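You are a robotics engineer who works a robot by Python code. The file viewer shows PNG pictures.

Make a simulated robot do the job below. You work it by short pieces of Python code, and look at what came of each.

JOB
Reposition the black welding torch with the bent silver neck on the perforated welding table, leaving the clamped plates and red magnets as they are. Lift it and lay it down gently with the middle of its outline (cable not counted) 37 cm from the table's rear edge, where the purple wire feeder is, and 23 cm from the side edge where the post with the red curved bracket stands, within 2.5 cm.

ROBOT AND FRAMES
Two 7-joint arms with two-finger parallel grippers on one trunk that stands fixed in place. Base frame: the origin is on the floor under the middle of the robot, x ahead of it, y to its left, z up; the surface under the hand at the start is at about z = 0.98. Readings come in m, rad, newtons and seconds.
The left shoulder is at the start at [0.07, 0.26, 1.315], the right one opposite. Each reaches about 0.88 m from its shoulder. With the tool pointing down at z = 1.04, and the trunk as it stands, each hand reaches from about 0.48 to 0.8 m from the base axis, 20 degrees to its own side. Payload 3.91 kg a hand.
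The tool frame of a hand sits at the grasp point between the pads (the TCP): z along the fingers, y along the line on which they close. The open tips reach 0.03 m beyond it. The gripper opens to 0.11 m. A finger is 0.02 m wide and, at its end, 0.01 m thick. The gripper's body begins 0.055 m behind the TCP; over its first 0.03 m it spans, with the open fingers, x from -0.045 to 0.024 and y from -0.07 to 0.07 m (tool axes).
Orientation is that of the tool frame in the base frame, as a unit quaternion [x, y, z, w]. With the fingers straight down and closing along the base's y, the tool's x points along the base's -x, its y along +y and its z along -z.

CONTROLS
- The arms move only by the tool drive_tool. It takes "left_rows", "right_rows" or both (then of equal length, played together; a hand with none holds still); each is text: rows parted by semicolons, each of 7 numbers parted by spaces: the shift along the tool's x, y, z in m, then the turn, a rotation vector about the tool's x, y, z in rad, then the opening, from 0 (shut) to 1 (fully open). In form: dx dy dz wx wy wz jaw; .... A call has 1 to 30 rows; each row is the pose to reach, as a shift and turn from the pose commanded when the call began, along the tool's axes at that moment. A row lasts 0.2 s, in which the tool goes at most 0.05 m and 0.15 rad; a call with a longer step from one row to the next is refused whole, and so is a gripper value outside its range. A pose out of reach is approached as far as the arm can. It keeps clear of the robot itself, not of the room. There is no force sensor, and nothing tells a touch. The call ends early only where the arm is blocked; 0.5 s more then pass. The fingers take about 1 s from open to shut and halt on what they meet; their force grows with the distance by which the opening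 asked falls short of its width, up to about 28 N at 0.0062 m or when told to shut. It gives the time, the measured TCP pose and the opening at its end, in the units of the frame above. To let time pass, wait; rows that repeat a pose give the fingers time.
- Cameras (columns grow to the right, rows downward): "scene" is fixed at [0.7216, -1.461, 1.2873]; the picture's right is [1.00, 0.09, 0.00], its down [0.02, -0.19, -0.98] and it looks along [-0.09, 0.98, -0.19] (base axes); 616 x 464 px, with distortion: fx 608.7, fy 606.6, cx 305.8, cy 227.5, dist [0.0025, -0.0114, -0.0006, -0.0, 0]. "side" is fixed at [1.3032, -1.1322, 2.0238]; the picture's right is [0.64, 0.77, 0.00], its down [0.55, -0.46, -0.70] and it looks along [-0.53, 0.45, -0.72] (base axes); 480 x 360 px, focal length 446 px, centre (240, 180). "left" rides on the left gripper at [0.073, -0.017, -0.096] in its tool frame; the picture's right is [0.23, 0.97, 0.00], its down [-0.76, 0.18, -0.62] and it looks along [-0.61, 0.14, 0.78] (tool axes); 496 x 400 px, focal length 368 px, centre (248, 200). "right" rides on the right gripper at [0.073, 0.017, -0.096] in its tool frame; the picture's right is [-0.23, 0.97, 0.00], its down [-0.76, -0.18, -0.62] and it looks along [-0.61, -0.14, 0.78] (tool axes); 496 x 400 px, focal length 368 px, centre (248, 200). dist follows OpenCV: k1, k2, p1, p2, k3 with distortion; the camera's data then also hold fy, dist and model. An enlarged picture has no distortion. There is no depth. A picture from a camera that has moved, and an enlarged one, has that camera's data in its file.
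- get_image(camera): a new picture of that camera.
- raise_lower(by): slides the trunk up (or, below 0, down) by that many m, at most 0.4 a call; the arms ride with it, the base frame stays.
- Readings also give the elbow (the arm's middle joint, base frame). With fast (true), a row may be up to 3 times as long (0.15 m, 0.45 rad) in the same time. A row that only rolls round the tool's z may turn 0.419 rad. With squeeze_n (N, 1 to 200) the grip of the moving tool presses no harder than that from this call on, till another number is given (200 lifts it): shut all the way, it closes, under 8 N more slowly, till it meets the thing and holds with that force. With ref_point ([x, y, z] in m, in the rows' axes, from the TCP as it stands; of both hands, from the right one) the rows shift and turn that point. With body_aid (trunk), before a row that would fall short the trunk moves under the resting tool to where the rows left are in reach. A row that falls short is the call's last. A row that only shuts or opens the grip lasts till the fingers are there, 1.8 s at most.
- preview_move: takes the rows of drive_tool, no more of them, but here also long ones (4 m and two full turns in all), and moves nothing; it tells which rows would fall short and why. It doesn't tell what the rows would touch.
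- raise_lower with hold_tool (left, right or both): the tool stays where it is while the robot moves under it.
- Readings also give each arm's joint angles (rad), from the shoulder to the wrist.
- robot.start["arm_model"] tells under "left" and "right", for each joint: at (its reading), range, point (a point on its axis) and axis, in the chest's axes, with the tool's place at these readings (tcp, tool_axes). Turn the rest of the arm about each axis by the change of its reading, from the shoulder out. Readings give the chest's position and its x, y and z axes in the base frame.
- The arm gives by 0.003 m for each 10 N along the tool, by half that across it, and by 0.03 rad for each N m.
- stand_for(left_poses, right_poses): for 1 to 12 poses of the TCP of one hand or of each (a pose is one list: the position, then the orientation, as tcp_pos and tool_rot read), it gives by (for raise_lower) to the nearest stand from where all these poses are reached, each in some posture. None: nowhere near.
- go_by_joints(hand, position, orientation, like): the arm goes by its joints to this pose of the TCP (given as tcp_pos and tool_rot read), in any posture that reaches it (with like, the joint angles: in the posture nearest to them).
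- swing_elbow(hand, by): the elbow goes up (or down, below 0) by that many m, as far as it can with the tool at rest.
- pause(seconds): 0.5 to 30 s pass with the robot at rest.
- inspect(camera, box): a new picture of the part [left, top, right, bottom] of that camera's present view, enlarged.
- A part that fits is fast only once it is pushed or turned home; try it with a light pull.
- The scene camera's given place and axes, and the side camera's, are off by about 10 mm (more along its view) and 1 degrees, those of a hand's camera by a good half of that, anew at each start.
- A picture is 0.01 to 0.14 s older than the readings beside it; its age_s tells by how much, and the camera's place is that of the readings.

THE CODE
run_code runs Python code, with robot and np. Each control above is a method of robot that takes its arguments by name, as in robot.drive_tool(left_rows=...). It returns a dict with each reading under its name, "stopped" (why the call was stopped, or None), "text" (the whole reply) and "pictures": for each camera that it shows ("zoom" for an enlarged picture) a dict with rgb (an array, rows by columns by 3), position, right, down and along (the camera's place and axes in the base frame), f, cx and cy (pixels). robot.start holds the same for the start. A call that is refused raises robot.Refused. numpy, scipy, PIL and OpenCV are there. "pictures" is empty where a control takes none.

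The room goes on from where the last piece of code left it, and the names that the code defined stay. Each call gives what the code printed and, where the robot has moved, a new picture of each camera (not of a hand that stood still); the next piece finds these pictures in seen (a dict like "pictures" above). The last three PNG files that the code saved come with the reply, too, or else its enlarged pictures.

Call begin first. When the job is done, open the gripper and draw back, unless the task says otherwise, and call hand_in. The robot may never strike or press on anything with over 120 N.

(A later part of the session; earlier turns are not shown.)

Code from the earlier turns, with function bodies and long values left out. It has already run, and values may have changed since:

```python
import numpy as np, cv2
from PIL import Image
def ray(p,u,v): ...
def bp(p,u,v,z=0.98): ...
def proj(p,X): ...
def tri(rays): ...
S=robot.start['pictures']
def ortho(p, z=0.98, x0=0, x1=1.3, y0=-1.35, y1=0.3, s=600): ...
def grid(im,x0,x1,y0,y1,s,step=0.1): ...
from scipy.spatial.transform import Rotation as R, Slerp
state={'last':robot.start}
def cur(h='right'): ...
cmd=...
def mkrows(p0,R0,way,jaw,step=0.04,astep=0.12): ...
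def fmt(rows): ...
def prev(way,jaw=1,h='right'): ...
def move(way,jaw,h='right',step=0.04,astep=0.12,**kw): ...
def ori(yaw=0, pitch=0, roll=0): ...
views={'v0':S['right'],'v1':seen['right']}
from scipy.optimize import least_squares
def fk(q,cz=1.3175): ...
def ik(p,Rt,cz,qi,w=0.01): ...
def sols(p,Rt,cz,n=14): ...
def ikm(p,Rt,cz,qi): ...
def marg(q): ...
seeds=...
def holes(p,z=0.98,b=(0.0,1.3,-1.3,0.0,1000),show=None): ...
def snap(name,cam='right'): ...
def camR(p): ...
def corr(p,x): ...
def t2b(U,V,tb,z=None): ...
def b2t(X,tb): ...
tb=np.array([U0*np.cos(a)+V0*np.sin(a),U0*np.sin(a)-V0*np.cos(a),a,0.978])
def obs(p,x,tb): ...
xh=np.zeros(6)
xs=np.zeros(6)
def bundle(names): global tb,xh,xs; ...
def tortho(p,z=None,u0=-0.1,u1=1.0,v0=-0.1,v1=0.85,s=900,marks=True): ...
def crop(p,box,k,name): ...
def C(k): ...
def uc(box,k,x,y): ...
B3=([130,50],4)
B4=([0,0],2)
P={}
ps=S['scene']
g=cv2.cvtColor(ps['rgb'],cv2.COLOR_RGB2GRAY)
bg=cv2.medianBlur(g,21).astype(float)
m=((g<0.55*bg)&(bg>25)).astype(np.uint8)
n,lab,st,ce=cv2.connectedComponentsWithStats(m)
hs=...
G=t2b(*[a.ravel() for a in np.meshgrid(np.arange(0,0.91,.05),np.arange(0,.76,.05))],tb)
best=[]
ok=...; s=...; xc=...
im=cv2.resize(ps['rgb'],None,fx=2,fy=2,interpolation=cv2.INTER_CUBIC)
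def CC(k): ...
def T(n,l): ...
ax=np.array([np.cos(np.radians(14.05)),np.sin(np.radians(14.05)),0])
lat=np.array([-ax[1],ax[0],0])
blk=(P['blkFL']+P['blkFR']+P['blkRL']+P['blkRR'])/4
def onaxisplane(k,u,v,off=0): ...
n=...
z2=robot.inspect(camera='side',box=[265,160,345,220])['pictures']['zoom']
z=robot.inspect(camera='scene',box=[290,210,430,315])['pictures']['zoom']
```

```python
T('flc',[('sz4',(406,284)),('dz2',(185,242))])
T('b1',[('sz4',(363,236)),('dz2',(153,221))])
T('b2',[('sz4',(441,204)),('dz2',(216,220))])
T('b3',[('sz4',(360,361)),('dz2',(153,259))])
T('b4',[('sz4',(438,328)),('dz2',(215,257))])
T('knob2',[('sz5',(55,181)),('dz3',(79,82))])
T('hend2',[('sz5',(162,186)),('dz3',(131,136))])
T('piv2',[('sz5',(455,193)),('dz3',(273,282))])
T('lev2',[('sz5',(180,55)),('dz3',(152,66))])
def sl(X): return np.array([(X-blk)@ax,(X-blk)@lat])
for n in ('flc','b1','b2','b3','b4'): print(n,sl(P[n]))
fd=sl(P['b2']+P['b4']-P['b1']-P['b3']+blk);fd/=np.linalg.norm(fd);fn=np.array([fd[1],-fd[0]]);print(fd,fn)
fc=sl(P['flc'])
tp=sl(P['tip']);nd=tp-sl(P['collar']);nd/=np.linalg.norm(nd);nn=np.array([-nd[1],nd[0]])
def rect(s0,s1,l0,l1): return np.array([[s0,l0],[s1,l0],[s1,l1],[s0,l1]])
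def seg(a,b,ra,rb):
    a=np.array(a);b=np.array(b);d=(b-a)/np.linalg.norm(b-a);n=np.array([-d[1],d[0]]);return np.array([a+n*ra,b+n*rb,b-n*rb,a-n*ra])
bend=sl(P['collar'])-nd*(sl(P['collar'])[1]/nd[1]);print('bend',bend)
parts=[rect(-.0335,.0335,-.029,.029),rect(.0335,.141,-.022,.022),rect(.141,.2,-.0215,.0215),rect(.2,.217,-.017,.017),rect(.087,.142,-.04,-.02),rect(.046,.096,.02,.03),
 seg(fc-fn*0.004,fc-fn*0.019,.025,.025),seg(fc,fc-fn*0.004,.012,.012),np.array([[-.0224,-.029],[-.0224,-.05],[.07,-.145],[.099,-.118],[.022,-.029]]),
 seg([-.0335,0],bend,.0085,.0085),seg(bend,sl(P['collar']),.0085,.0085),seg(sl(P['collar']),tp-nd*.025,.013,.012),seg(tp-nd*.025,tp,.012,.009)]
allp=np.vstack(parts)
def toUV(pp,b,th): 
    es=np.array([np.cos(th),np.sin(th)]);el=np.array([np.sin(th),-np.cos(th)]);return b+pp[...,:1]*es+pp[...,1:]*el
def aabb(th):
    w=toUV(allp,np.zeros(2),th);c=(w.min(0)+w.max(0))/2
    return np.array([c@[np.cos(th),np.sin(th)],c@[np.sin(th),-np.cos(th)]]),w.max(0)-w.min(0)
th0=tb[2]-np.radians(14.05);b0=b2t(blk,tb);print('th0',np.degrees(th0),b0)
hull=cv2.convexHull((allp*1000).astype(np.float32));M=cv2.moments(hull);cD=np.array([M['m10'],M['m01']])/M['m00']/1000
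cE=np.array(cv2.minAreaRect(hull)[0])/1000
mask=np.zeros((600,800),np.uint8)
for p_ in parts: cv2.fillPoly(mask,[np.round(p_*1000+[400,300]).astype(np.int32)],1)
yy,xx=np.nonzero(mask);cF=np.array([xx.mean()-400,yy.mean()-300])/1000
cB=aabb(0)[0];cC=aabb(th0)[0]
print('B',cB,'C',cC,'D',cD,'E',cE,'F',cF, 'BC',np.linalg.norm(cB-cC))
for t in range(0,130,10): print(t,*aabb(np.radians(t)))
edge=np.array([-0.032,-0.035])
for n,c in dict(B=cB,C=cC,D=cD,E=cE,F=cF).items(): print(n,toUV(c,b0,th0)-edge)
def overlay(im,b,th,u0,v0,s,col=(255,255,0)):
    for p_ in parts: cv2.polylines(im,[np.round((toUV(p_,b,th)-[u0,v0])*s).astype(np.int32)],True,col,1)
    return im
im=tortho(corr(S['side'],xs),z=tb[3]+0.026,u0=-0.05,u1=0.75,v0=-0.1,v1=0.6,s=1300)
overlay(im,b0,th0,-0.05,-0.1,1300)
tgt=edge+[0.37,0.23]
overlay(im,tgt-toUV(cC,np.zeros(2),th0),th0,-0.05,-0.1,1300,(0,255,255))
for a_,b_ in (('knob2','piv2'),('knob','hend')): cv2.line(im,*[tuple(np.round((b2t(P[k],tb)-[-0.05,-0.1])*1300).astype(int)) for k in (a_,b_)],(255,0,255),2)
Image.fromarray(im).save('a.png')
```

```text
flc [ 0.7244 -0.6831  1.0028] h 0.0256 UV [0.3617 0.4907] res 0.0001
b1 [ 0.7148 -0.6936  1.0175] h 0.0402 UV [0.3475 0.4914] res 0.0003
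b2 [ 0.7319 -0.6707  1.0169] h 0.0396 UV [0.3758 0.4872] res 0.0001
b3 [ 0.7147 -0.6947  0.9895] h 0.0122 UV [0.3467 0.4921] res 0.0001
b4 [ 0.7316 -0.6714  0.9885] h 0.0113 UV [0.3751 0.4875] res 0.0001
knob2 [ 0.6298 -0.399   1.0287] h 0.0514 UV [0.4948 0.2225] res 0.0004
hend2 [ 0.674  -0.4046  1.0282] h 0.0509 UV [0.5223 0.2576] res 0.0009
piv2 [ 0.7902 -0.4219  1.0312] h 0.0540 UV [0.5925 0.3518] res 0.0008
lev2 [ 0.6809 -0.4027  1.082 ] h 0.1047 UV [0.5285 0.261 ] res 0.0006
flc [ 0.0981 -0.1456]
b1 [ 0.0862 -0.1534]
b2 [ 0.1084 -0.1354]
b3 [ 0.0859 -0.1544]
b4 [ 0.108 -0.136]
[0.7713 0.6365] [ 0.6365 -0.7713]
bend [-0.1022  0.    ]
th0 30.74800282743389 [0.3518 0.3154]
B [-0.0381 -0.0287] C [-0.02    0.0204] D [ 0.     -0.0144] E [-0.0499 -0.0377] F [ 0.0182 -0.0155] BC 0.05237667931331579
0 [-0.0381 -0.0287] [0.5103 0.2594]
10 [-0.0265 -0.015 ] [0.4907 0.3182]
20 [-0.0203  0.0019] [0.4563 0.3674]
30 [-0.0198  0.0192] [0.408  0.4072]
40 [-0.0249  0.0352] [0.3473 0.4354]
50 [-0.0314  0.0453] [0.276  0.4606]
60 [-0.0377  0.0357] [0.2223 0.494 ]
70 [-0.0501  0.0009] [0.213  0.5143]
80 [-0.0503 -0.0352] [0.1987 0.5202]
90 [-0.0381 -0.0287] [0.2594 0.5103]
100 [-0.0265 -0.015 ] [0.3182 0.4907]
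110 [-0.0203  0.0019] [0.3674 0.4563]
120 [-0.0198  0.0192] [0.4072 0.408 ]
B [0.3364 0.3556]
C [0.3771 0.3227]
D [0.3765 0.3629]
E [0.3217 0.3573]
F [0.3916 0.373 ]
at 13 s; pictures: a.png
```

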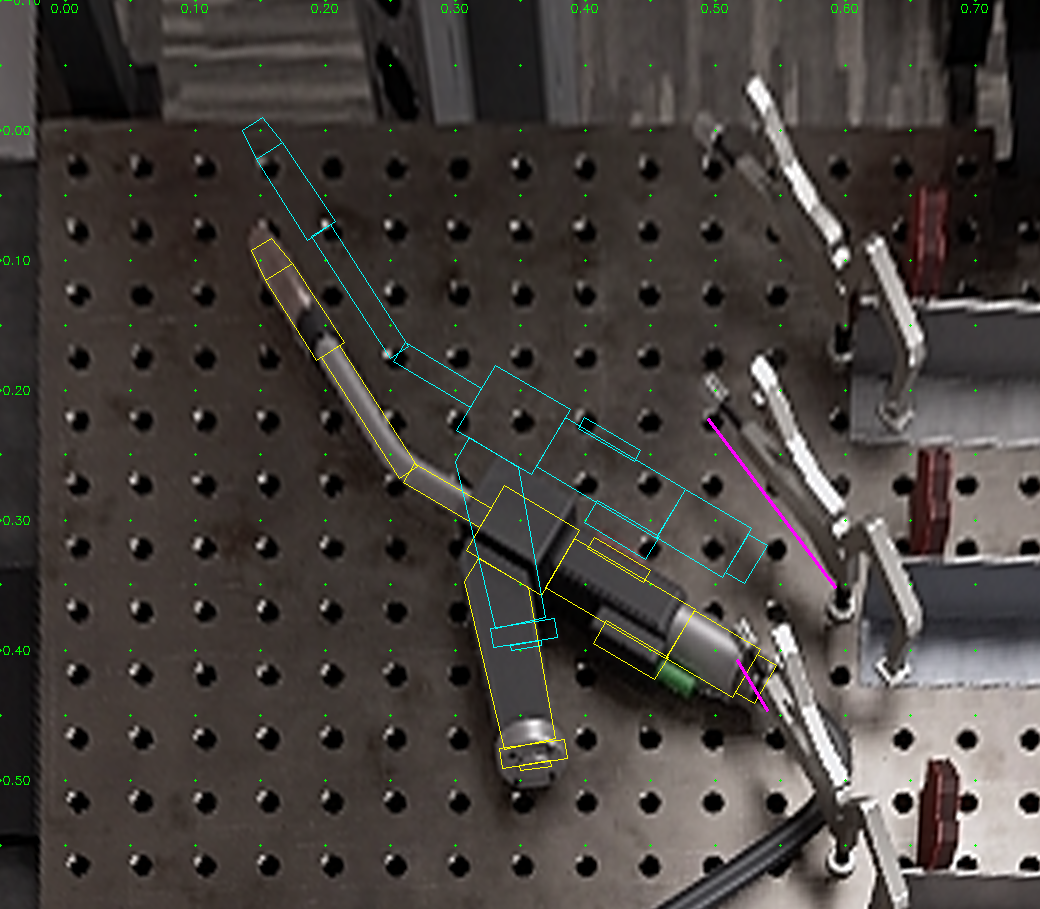

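```python
Xi=bp(CC('v3'),*uc(*B3,320,440),z=tb[3]+0.043);Xi4=bp(CC('v4'),*uc(*B4,411,96),z=tb[3]+0.043);print('inner root',sl(Xi),sl(Xi4))
d1=sl(P['armEndR'])-sl(P['armFR']);d1/=np.linalg.norm(d1);d2=sl(P['armEndL'])-sl(Xi4);d2/=np.linalg.norm(d2)
ea=(d1+d2)/np.linalg.norm(d1+d2);ec=np.array([-ea[1],ea[0]]);print(d1,d2,ea,ec)
for n,x in dict(oR=sl(P['armFR']),oE=sl(P['armEndR']),iR=sl(Xi4),iE=sl(P['armEndL']),blkRR=sl(P['blkRR']),boxFR=sl(P['boxFR'])).items(): print(n,x@ea,x@ec)
eaB=ax*ea[0]+lat*ea[1];ecB=ax*ec[0]+lat*ec[1];yaw=np.degrees(np.arctan2(eaB[1],eaB[0]));print('yaw',yaw)
Gp=blk+eaB*0.072+ecB*(-0.026);Gp[2]=tb[3]+0.037;print(Gp)
def duv(du,dv,dz=0): return t2b(du,dv,tb)-t2b(0,0,tb)+[0,0,dz]
for cz in (1.36,1.31,1.26):
  for lean in (0,8,15):
    for nm,p in (('grasp',Gp),('out',Gp+duv(-0.11,-0.06,0.06)),('goal',Gp+duv(-0.007,-0.093))):
        q,e=ikm(p,ori(yaw,-lean),cz,np.array(seeds['A']))
        print(cz,lean,nm,np.round(q,2),'e %.2f m %.2f'%(e,marg(q)),np.round(fk(q,cz)[2][3],2))
for uv in ((153,48),(168,64),(165,82),(138,65)):
    o,d=ray(corr(S['side'],xs),*uv);nV=duv(0,1);X=o+d*((t2b(0,-0.06,tb)-o)@nV)/(d@nV);print(X,b2t(X,tb))
```

```text
inner root [ 0.0299 -0.0337] [ 0.0259 -0.0327]
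[ 0.6974 -0.7167] [ 0.6529 -0.7575] [ 0.6755 -0.7374] [0.7374 0.6755]
oR 0.021806353613141465 -0.05032431094475708
oE 0.15415687003000186 -0.046323989592785185
iR 0.04163053218825254 -0.002971921757316476
iE 0.15385780843782032 -0.006364014071038668
blkRR 0.04364045830616926 0.005298722015780441
boxFR 0.08714616920308157 0.03769652202144506
yaw -33.460293544652956
[ 0.6396 -0.6271  1.0143]
1.36 0 grasp [ 1.48  0.56 -2.57  0.31 -0.89  0.9   2.31] e 2.77 m 0.00 [ 0.4  -0.45  1.3 ]
1.36 0 out [ 1.79  0.96 -2.28  0.87 -1.23  0.43  2.1 ] e 0.00 m 0.23 [ 0.31 -0.56  1.39]
1.36 0 goal [ 1.64  0.82 -2.17  0.96 -1.13  0.34  2.36] e 0.00 m 0.34 [ 0.35 -0.52  1.36]
1.36 8 grasp [ 1.47  0.56 -2.57  0.29 -0.81  0.84  2.37] e 0.14 m 0.00 [ 0.4  -0.45  1.3 ]
1.36 8 out [ 1.83  1.09 -2.18  1.12 -1.16  0.19  2.21] e 0.00 m 0.31 [ 0.26 -0.59  1.39]
1.36 8 goal [ 1.64  0.93 -2.08  1.18 -1.07  0.1   2.45] e 0.00 m 0.40 [ 0.32 -0.55  1.36]
1.36 15 grasp [ 1.51  0.72 -2.06  0.56 -0.99  0.28  2.16] e 0.00 m 0.48 [ 0.37 -0.49  1.33]
1.36 15 out [ 1.82  1.19 -2.11  1.28 -1.1   0.01  2.26] e 0.00 m 0.36 [ 0.23 -0.6   1.39]
1.36 15 goal [ 1.61  1.01 -2.    1.32 -1.03 -0.09  2.49] e 0.00 m 0.44 [ 0.3  -0.57  1.36]
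1.31 0 grasp [ 1.59  0.57 -2.57  0.35 -1.02  0.88  2.22] e 2.67 m 0.00 [ 0.4  -0.45  1.29]
1.31 0 out [ 1.92  0.94 -2.36  0.88 -1.31  0.47  2.07] e 0.00 m 0.16 [ 0.3  -0.55  1.37]
1.31 0 goal [ 1.77  0.84 -2.24  1.03 -1.19  0.38  2.37] e 0.00 m 0.28 [ 0.34 -0.53  1.35]
1.31 8 grasp [ 1.58  0.57 -2.53  0.33 -0.97  0.8   2.25] e 0.08 m 0.03 [ 0.4  -0.45  1.29]
1.31 8 out [ 1.99  1.08 -2.27  1.13 -1.24  0.23  2.2 ] e 0.00 m 0.23 [ 0.26 -0.58  1.37]
1.31 8 goal [ 1.79  0.94 -2.16  1.23 -1.13  0.15  2.47] e 0.00 m 0.34 [ 0.31 -0.55  1.35]
1.31 15 grasp [ 1.63  0.76 -2.1   0.66 -1.06  0.27  2.17] e 0.00 m 0.41 [ 0.36 -0.5   1.31]
1.31 15 out [ 2.01  1.18 -2.2   1.3  -1.19  0.05  2.27] e 0.00 m 0.27 [ 0.23 -0.6   1.36]
1.31 15 goal [ 1.78  1.01 -2.1   1.37 -1.09 -0.04  2.53] e 0.00 m 0.37 [ 0.29 -0.57  1.34]
1.26 0 grasp [ 1.69  0.58 -2.57  0.39 -1.14  0.87  2.14] e 2.88 m 0.00 [ 0.4  -0.45  1.27]
1.26 0 out [ 2.04  0.9  -2.44  0.85 -1.39  0.54  2.02] e 0.01 m 0.08 [ 0.3  -0.54  1.35]
1.26 0 goal [ 1.9   0.83 -2.3   1.05 -1.25  0.43  2.37] e 0.00 m 0.22 [ 0.33 -0.52  1.33]
1.26 8 grasp [ 1.68  0.57 -2.56  0.36 -1.07  0.82  2.19] e 0.11 m 0.00 [ 0.4  -0.45  1.27]
1.26 8 out [ 2.13  1.05 -2.35  1.12 -1.31  0.29  2.18] e 0.00 m 0.15 [ 0.26 -0.58  1.35]
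1.26 8 goal [ 1.93  0.93 -2.23  1.26 -1.19  0.2   2.48] e 0.00 m 0.27 [ 0.31 -0.55  1.33]
1.26 15 grasp [ 1.75  0.77 -2.17  0.7  -1.13  0.3   2.18] e 0.00 m 0.34 [ 0.36 -0.5   1.3 ]
1.26 15 out [ 2.17  1.15 -2.29  1.29 -1.27  0.11  2.26] e 0.00 m 0.20 [ 0.23 -0.6   1.34]
1.26 15 goal [ 1.93  1.   -2.18  1.4  -1.16  0.02  2.55] e 0.00 m 0.31 [ 0.29 -0.57  1.32]
[ 0.1269 -0.5003  1.2759] [ 0.0666 -0.06  ]
[ 0.1573 -0.4702  1.2203] [ 0.1094 -0.06  ]
[ 0.1443 -0.4831  1.1496] [ 0.0911 -0.06  ]
[ 0.0846 -0.5424  1.2101] [ 0.0069 -0.06  ]
at 13 s; pictures: none, as the robot has not moved
```

```python
RG=ori(yaw,-17)
Gp=blk+eaB*0.070+ecB*(-0.026);Gp[2]=tb[3]+0.037
for nm,p in (('grasp',Gp),('pre',Gp+[0,0,.08]),('out',Gp+duv(-0.11,-0.03,0.06)),('goal',Gp+duv(-0.007,-0.093))):
    q,e=ikm(p,RG,1.385,np.array(seeds['A']));print(nm,np.round(q,2),'e %.2f m %.2f'%(e,marg(q)),np.round(fk(q,1.385)[2][3],2))
move([([0.61,-0.58,1.20],ori(-20,-17))],1)
r=robot.raise_lower(by=-0.03);state['last']=r;cmd['right']=cur();print(r['chest position'],r['right_tcp_pos'])
way=[(Gp+[0,0,.08],RG)]
r=prev(way+[(Gp,RG)],0.58)
if 'every row' in r['text']:
    move(way,0.58,step=0.025); snap('v5')
    z=robot.inspect(camera='scene',box=[220,180,400,345])['pictures']['zoom'];Image.fromarray(z['rgb']).save('a.png')
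```

```text
grasp [ 1.45  0.76 -1.98  0.62 -0.93  0.18  2.17] e 0.00 m 0.53 [ 0.36 -0.5   1.34]
pre [ 1.66  0.82 -2.07  0.78 -1.05  0.18  2.22] e 0.00 m 0.42 [ 0.35 -0.52  1.39]
out [ 1.68  1.14 -2.02  1.13 -1.02  0.02  2.18] e 0.00 m 0.44 [ 0.25 -0.59  1.39]
goal [ 1.51  1.02 -1.93  1.33 -0.98 -0.17  2.47] e 0.00 m 0.48 [ 0.29 -0.57  1.36]
t 15.1 pos [ 0.6098 -0.5801  1.2014] err 0.0014 0.0014 w 0.1097 q [1.826, 0.97, -1.936, 1.161, -1.234, 0.04, 2.122] elb [0.3033, -0.5545, 1.4689] chest [-0.0002, -0.0007, 1.4196]
[-0.0011, -0.0, 1.3883] [0.609, -0.5799, 1.171]
4 every row is in reach
t 17.6 pos [ 0.6385 -0.6268  1.093 ] err 0.0016 0.0035 w 0.0638 q [1.613, 0.817, -1.963, 0.733, -1.084, 0.133, 2.152] elb [0.349, -0.5168, 1.3855] chest [-0.0006, -0.0004, 1.3883]
at 18 s; pictures: scene, right, left, side, a.png
```

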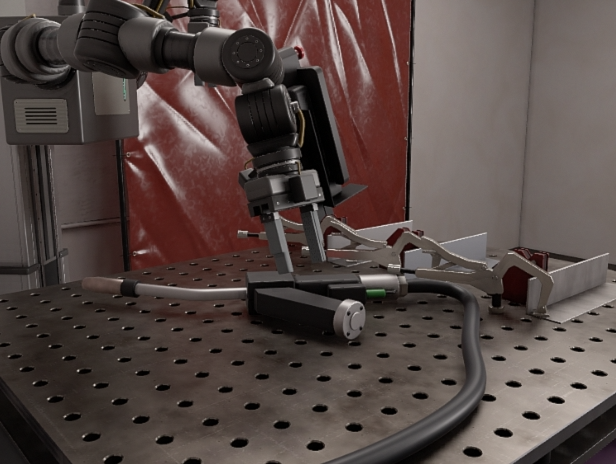

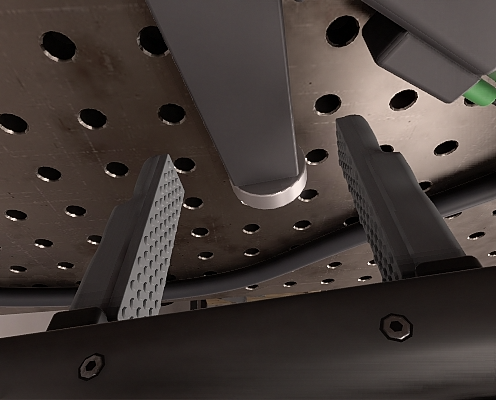

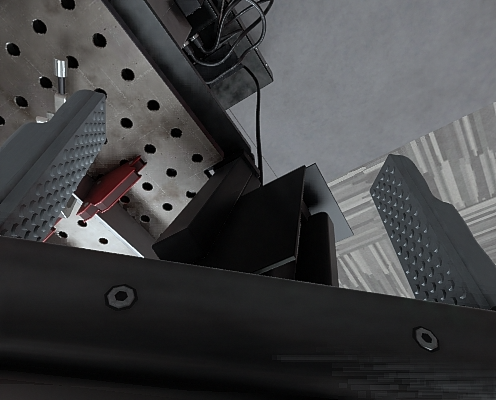

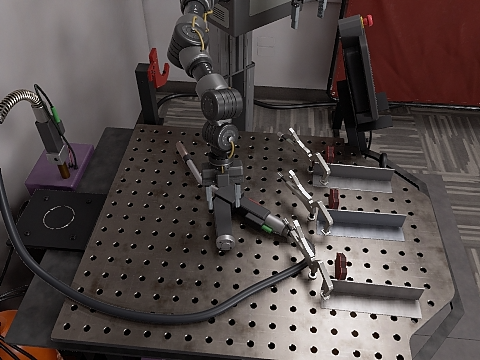

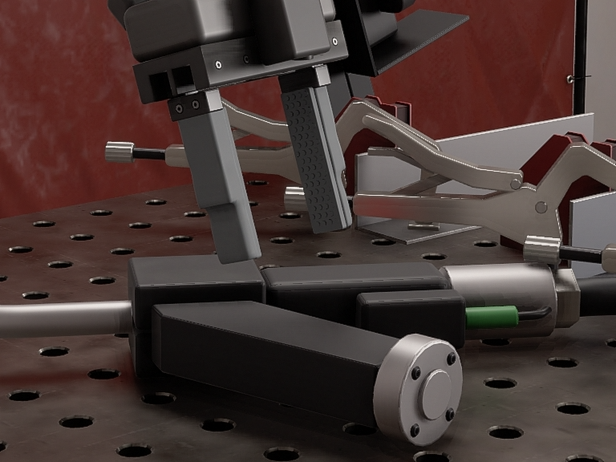

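```python
def zoom(cam,box,name=None,key=None):
    z=robot.inspect(camera=cam,box=box)['pictures']['zoom']
    if key: views[key]=z
    if name: Image.fromarray(z['rgb']).save(name)
    return z
move([(Gp+[0,0,.035],RG)],0.58,step=0.012); p=snap('v6')
im=cv2.resize(p['rgb'],None,fx=2,fy=2,interpolation=cv2.INTER_CUBIC);pc=CC('v6')
tp_,Rc=cur();w=state['last']['right_width']
def fing(tp_,Rc,w):
    return [tp_+Rc.apply([[x,sg*(w/2+y),0.03] for x,y in ((-.01,0),(.01,0),(.01,.01),(-.01,.01))]) for sg in (-1,1)]
for F in fing(tp_,Rc,w): cv2.polylines(im,[np.round(proj(pc,F)*2+.5).astype(np.int32)],True,(0,255,0),1)
for F in fing(Gp,RG,w): cv2.polylines(im,[np.round(proj(pc,F)*2+.5).astype(np.int32)],True,(255,0,255),1)
for n in ('armEndR','armEndL','armFR','boxFR','boxRR'): cv2.drawMarker(im,tuple(np.round(proj(pc,P[n])*2+.5).astype(int)),(255,255,0),cv2.MARKER_CROSS,10,1)
Image.fromarray(im).save('a.png')
z=zoom('scene',[235,220,375,325]);im=z['rgb'].copy()
for F in fing(tp_,Rc,w): cv2.polylines(im,[np.round(proj(corr(z,xc),F)).astype(np.int32)],True,(0,255,0),1)
Image.fromarray(im).save('b.png')
zoom('side',[190,165,280,232],'c.png')
```

```text
t 18.8 pos [ 0.6389 -0.6256  1.0475] err 0.0021 0.0028 w 0.0638 q [1.508, 0.789, -1.944, 0.668, -1.005, 0.143, 2.145] elb [0.3575, -0.5086, 1.354] chest [0.0013, -0.0008, 1.388]
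at 19 s; pictures: scene, right, side, a.png, b.png, c.png
```

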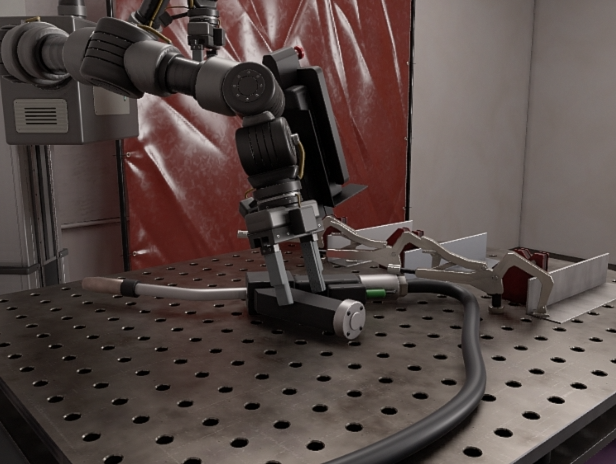

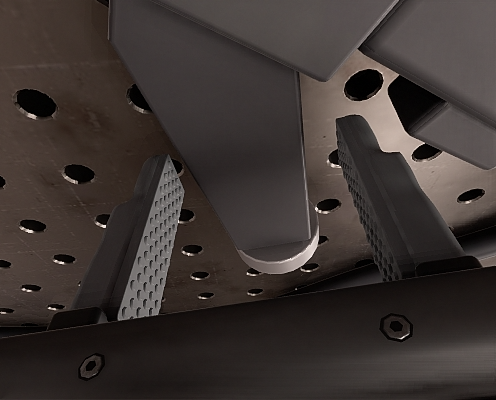

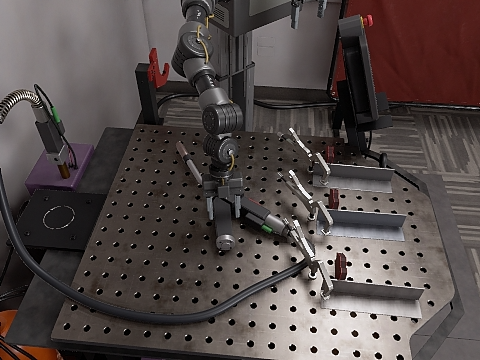

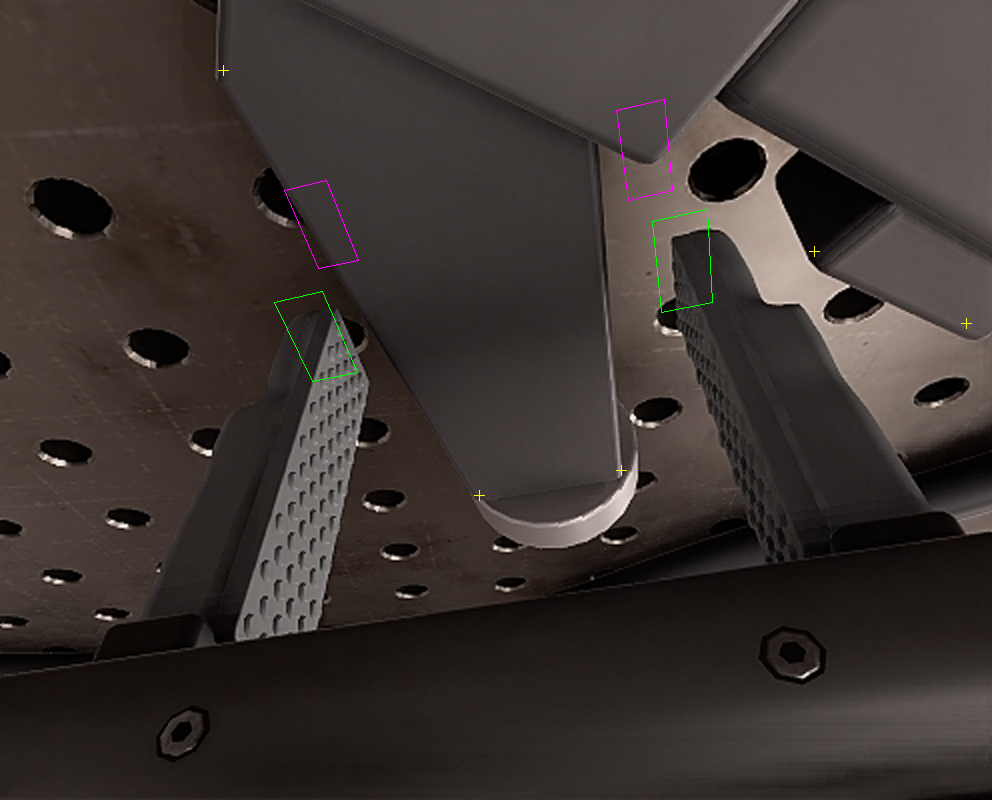

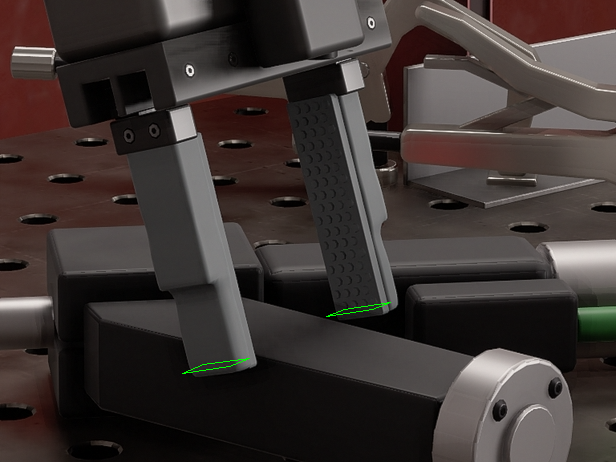

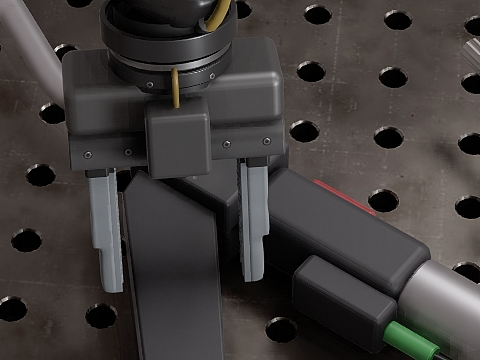

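```python
Gp2=Gp-ecB*0.002-eaB*0.001;Gp2[2]=tb[3]+0.0385
move([(Gp2+[0,0,.033],RG),(Gp2,RG)],0.58,step=0.008); p=snap('v7')
zoom('scene',[235,235,375,340],'a.png','sz6')
zoom('side',[190,165,280,232],'b.png')
```

```text
t 20.5 pos [ 0.638  -0.6271  1.0151] err 0.0021 0.0064 w 0.0638 q [1.428, 0.757, -1.936, 0.599, -0.946, 0.164, 2.133] elb [0.3588, -0.4981, 1.3318] chest [0.0009, -0.0007, 1.388]
at 21 s; pictures: scene, right, side, a.png, b.png
```

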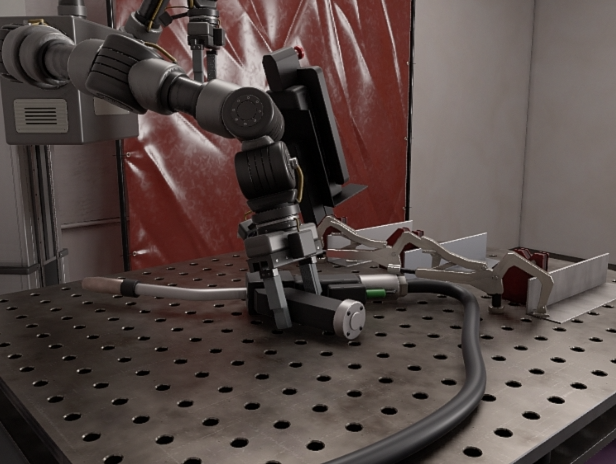

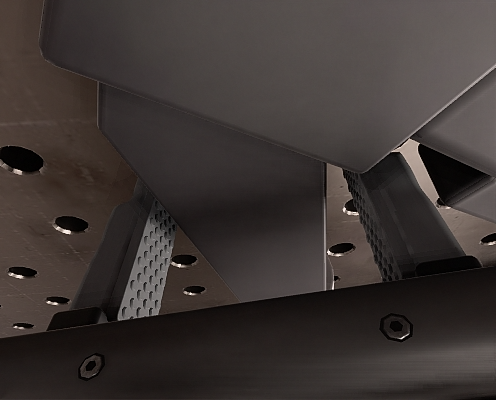

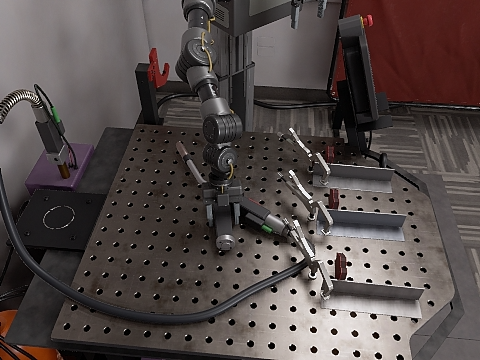

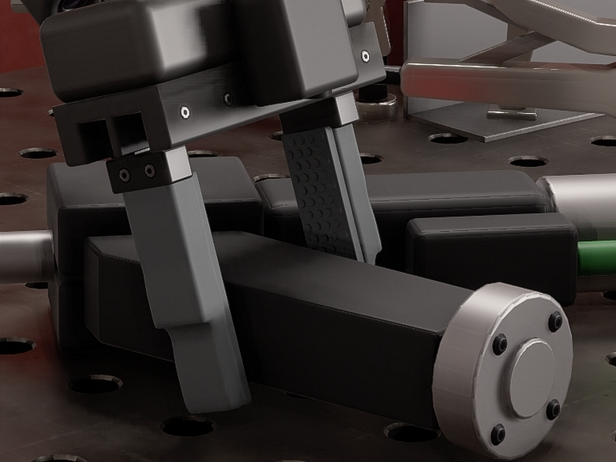

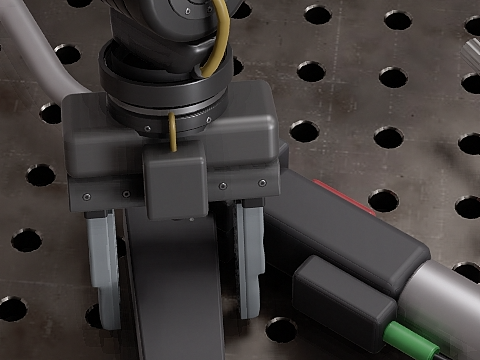

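```python
Gp3=Gp2-ecB*0.0015
move([(Gp3,RG)],0.58)
r=robot.drive_tool(right_rows='0 0 0 0 0 0 0.48; 0 0 0 0 0 0 0.42; 0 0 0 0 0 0 0.36; 0 0 0 0 0 0 0; 0 0 0 0 0 0 0');state['last']=r;print(r['text'])
snap('v8'); grasp_pose=cur()
zoom('scene',[350,245,470,335],'a.png','sz7')
zoom('scene',[70,230,430,380],'b.png','sz8')
```

```text
t 21.0 pos [ 0.6364 -0.6274  1.016 ] err 0.0016 0.0064 w 0.0638 q [1.431, 0.764, -1.932, 0.604, -0.948, 0.162, 2.133] elb [0.3607, -0.5036, 1.336] chest [0.0008, -0.0007, 1.388]
time: 22.8
left_tcp_pos: [0.3807, -0.07, 1.3603]
left_tool_rot: [0.0, 1.0, 0.0, 0.0]
left_width: 0.1101
left_joint angles: [2.58, -0.169, -1.984, 1.761, -0.714, 0.853, -2.604]
left_elbow: [0.2775, 0.1699, 1.6878]
right_tcp_pos: [0.6356, -0.6285, 1.0146]
right_tool_rot: [0.284, 0.947, -0.042, 0.142]
right_width: 0.0481
right_joint angles: [1.429, 0.759, -1.936, 0.597, -0.949, 0.162, 2.131]
right_elbow: [0.3614, -0.4985, 1.334]
right joints allow a turn about the tool's z of: [5.585, -5.585]
trunk travel left (down, up): [-0.895, 0.045]
chest position: [0.0008, -0.001, 1.388]
chest axes: [[1.0, -0.0001, -0.0001], [0.0001, 1.0, 0.0005], [0.0001, -0.0005, 1.0]]
at 23 s; pictures: scene, right, side, a.png, b.png
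```

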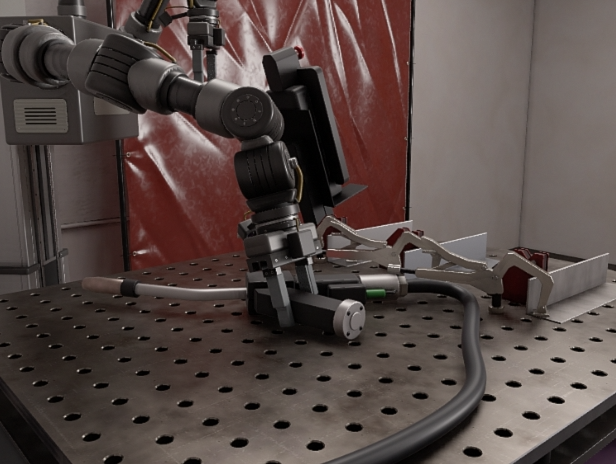

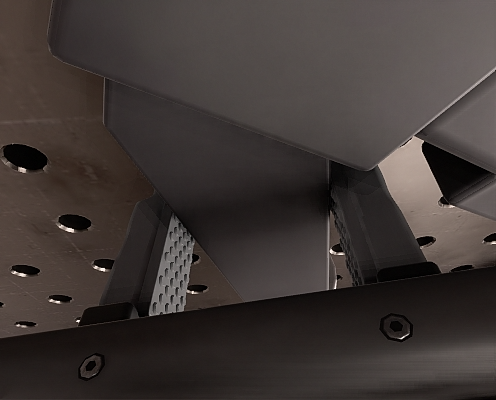

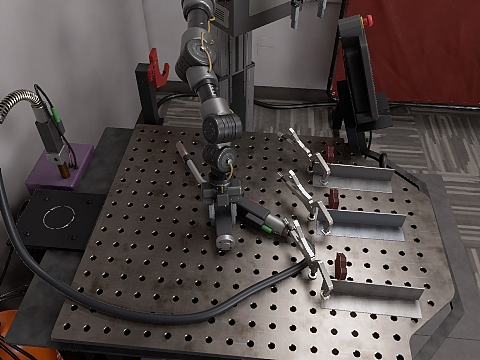

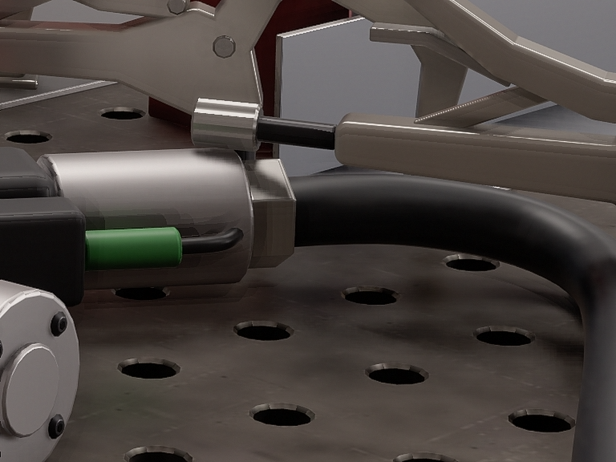

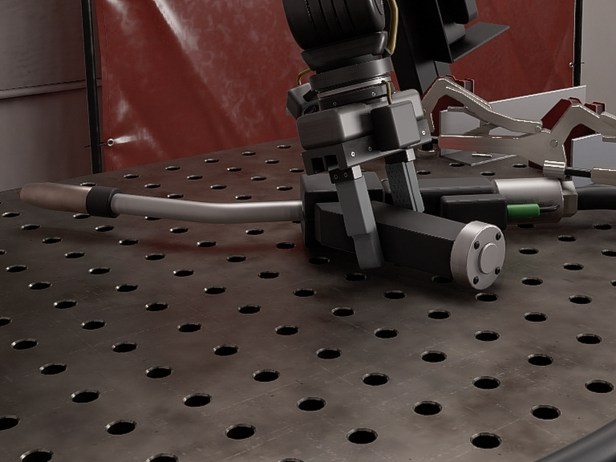

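```python
rear=blk+ax*0.2;rear[2]=tb[3]+0.022
def tpose(du=0,dv=0,dz=0,pitch=0,dyaw=0,roll=0):
    # pitch>0: nozzle up about the rear end; dyaw about the grip (base z)
    Rp=R.from_rotvec(lat*pitch)*R.from_rotvec(ax*roll)
    p=rear+Rp.apply(Gp3-rear)
    return (p+duv(du,dv,dz), R.from_rotvec([0,0,dyaw])*Rp*RG)
print(tpose(pitch=0.035)[0]-Gp3)
def rel():
    p,Rm=cur();d=p-grasp_pose[0];rv=(Rm*grasp_pose[1].inv()).as_rotvec()
    print('moved UV',b2t(p,tb)-b2t(grasp_pose[0],tb),'dz %.4f'%d[2],'pitch %.3f roll %.3f yaw %.3f'%(rv@lat,rv@ax,rv[2]))
move([tpose(pitch=0.04)],0,step=0.002);rel()
snap('v9')
zoom('scene',[350,245,470,335],'a.png','sz9')
zoom('scene',[70,230,430,380],'b.png','sz10')
```

```text
[0.0007 0.0002 0.0061]
t 24.2 pos [ 0.6395 -0.6297  1.0177] err 0.0064 0.0104 w 0.0484 q [1.461, 0.712, -2.053, 0.553, -0.955, 0.236, 2.162] elb [0.3715, -0.4882, 1.3345] chest [0.0009, -0.0029, 1.3853]
moved UV [0.0019 0.0036] dz 0.0031 pitch 0.041 roll -0.009 yaw 0.004
at 24 s; pictures: scene, side, a.png, b.png
```

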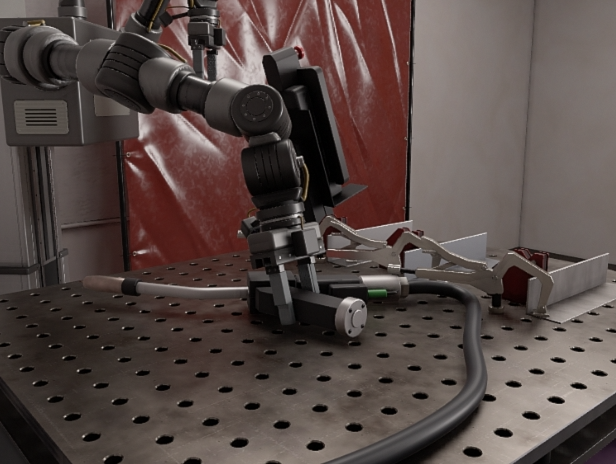

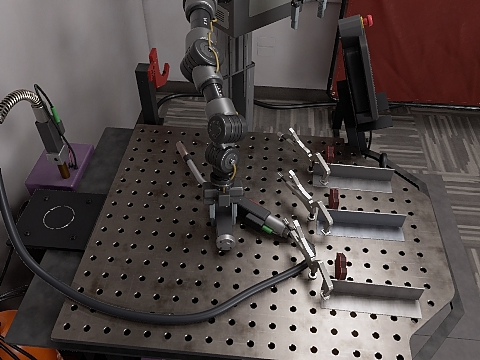

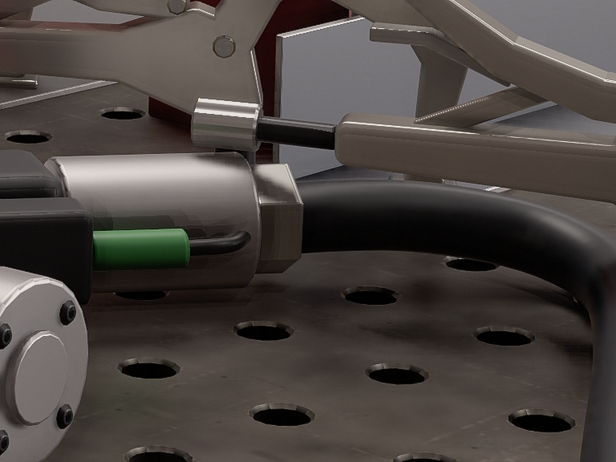

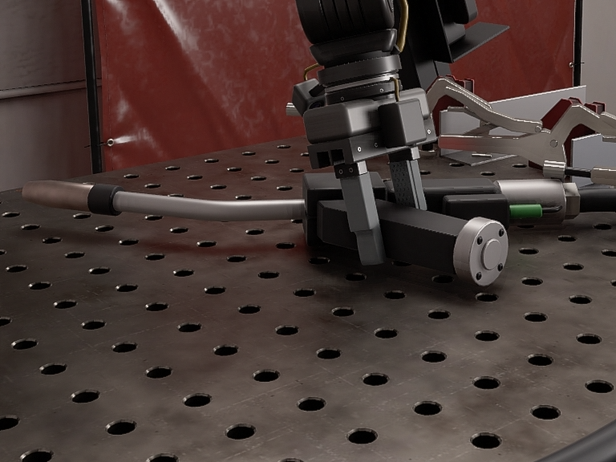

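```python
def gam(im): return (255*(im/255.)**0.6).astype(np.uint8)
Image.fromarray(np.hstack([gam(views['v8']['rgb']),gam(views['v9']['rgb'])])).save('a.png')
zoom('scene',[70,255,170,330],'b.png','sz11')
zoom('scene',[235,245,375,350],'c.png','sz12')
```

```text
at 24 s; pictures: a.png, b.png, c.png
```

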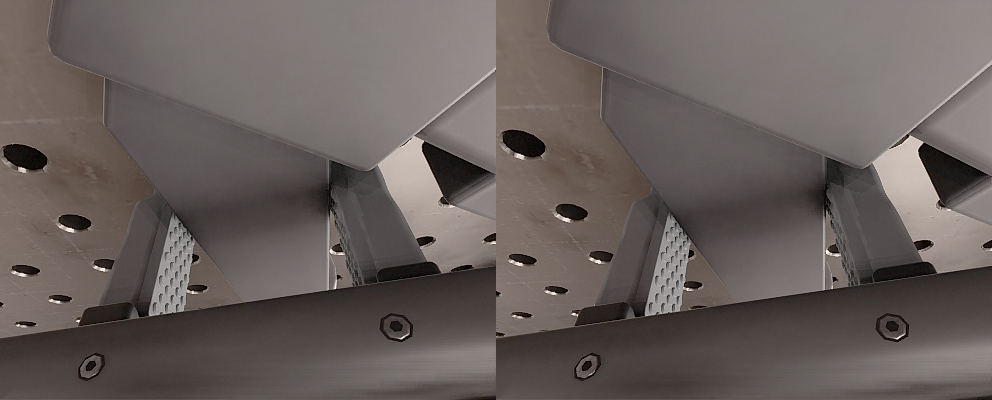

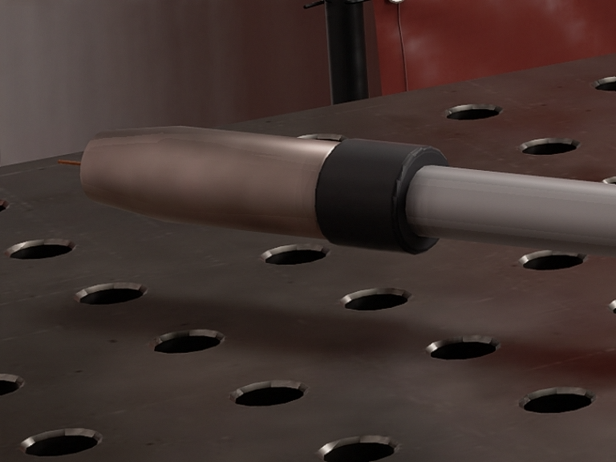

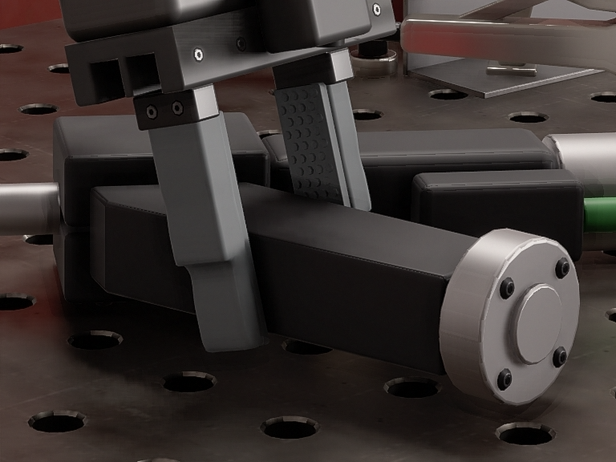

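```python
move([tpose(pitch=0.08)],0,step=0.002);rel()
snap('v10')
Image.fromarray(np.hstack([gam(views['v9']['rgb']),gam(views['v10']['rgb'])])).save('a.png')
zoom('scene',[70,255,170,330],'b.png','sz13')
zoom('scene',[235,245,375,350],'c.png','sz14')
```

```text
t 25.4 pos [ 0.6405 -0.6297  1.0222] err 0.0085 0.0120 w 0.0484 q [1.456, 0.637, -2.126, 0.419, -0.991, 0.328, 2.136] elb [0.3859, -0.4615, 1.3293] chest [0.0025, -0.0029, 1.3851]
moved UV [0.0026 0.0043] dz 0.0076 pitch 0.082 roll -0.012 yaw -0.000
at 25 s; pictures: scene, right, side, a.png, b.png, c.png
```

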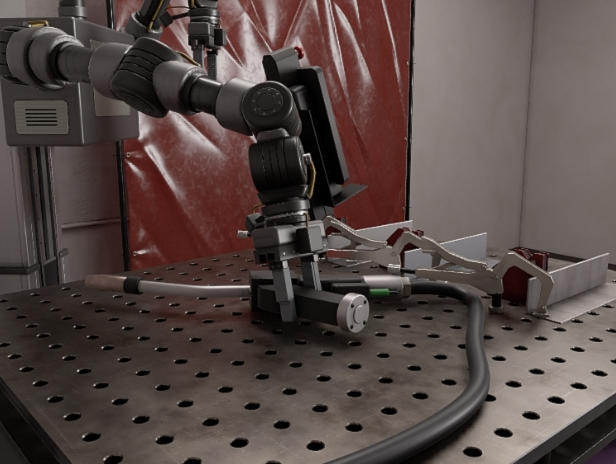

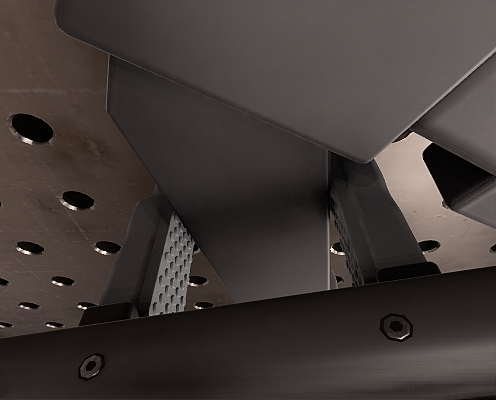

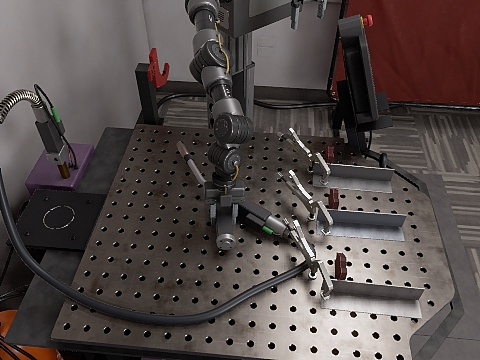

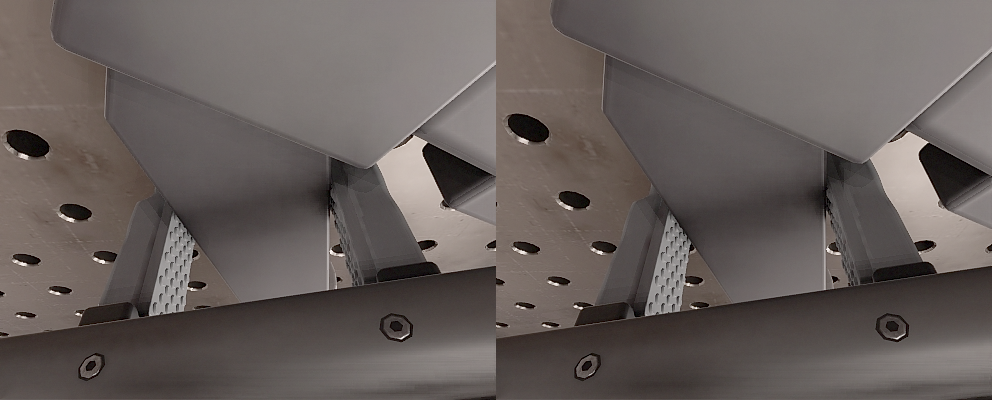

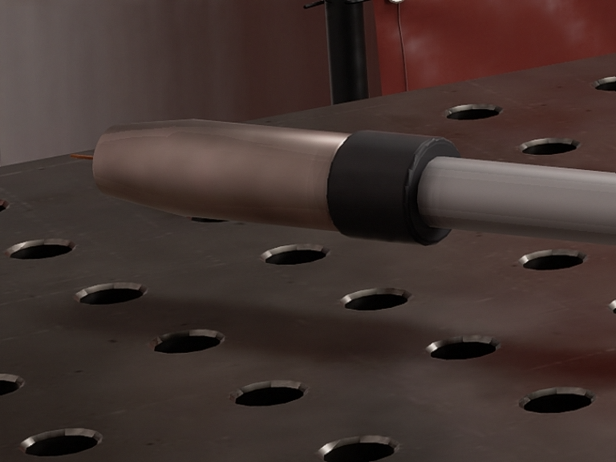

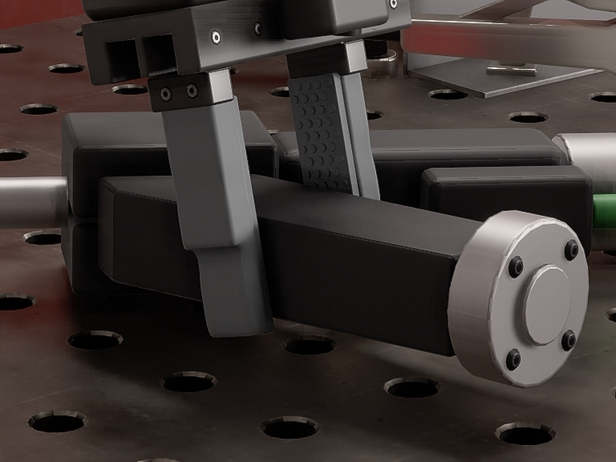

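```python
move([tpose(pitch=0.0,dz=0.001)],0,step=0.002);rel()
r=robot.drive_tool(right_rows='0 0 0 0 0 0 0.46; 0 0 0 0 0 0 0.52; 0 0 0 0 0 0 0.52');state['last']=r;print(r['right_width'],r['right_tcp_pos']);rel()
snap('v11')
Image.fromarray(np.hstack([gam(views['v8']['rgb']),gam(views['v11']['rgb'])])).save('a.png')
zoom('side',[190,165,280,232],'b.png')
zoom('scene',[350,245,470,335],'c.png','sz15')
```

```text
t 27.0 pos [ 0.6371 -0.631   1.0153] err 0.0036 0.0103 w 0.0484 q [1.45, 0.752, -1.991, 0.602, -0.939, 0.188, 2.168] elb [0.3638, -0.4978, 1.3363] chest [0.0014, -0.0019, 1.3861]
moved UV [-0.0007  0.0028] dz 0.0007 pitch 0.007 roll -0.004 yaw -0.009
0.057 [0.6376, -0.6273, 1.0162]
moved UV [0.0023 0.0006] dz 0.0016 pitch -0.004 roll 0.002 yaw 0.001
at 28 s; pictures: scene, right, side, a.png, b.png, c.png
```

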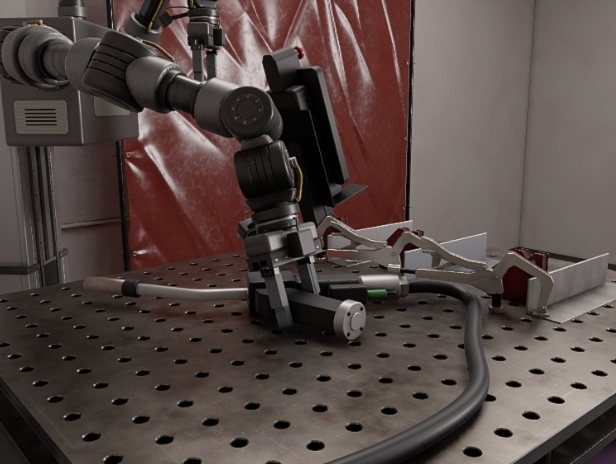

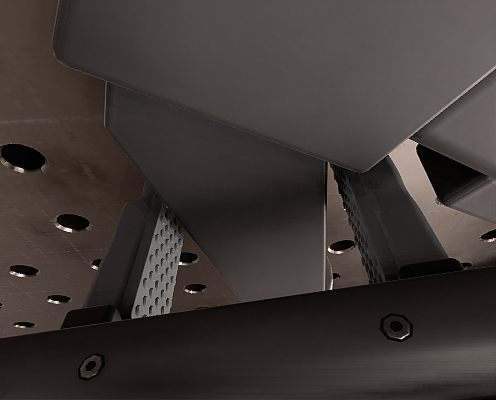

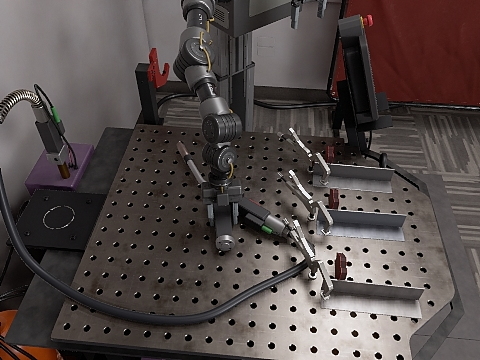

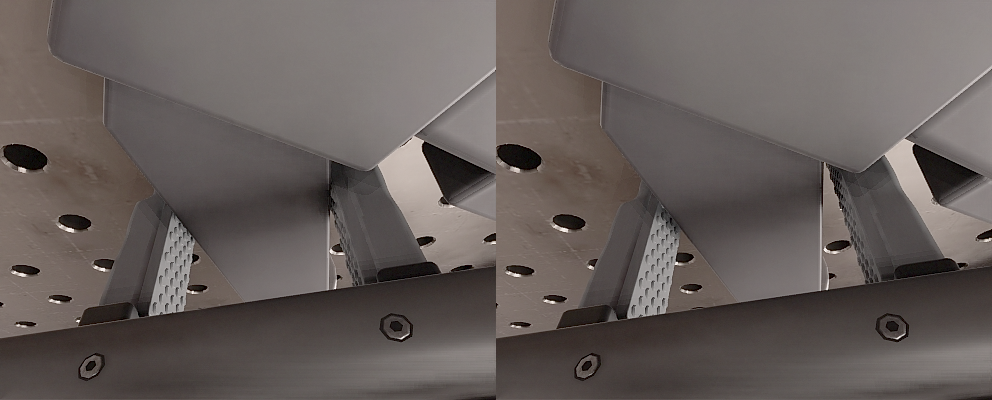

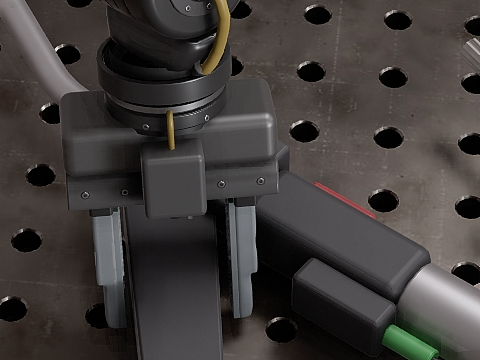

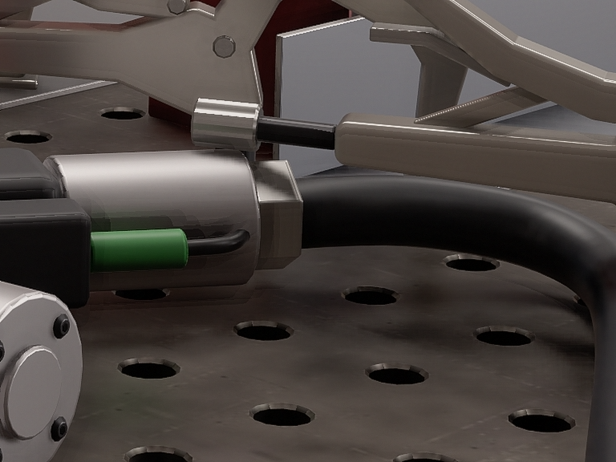

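```python
Gp3=Gp3-eaB*0.007-ecB*0.0005;Gp3[2]=tb[3]+0.0375
move([(Gp3,RG)],0.52,step=0.003)
snap('v12a')
r=robot.drive_tool(right_rows='0 0 0 0 0 0 0.46; 0 0 0 0 0 0 0.40; 0 0 0 0 0 0 0; 0 0 0 0 0 0 0');state['last']=r;print(r['right_width'],r['right_tcp_pos'])
snap('v12'); grasp_pose=cur()
Image.fromarray(np.hstack([gam(views['v12a']['rgb']),gam(views['v12']['rgb'])])).save('a.png')
zoom('scene',[235,245,375,350],'b.png','sz16')
zoom('scene',[350,245,470,335],'c.png','sz17')
```

```text
t 29.1 pos [ 0.6291 -0.625   1.0133] err 0.0015 0.0058 w 0.057 q [1.452, 0.806, -1.957, 0.714, -0.93, 0.131, 2.189] elb [0.3484, -0.5127, 1.3377] chest [0.0005, -0.0002, 1.3856]
0.0491 [0.6292, -0.6252, 1.0137]
at 31 s; pictures: scene, right, side, a.png, b.png, c.png
```

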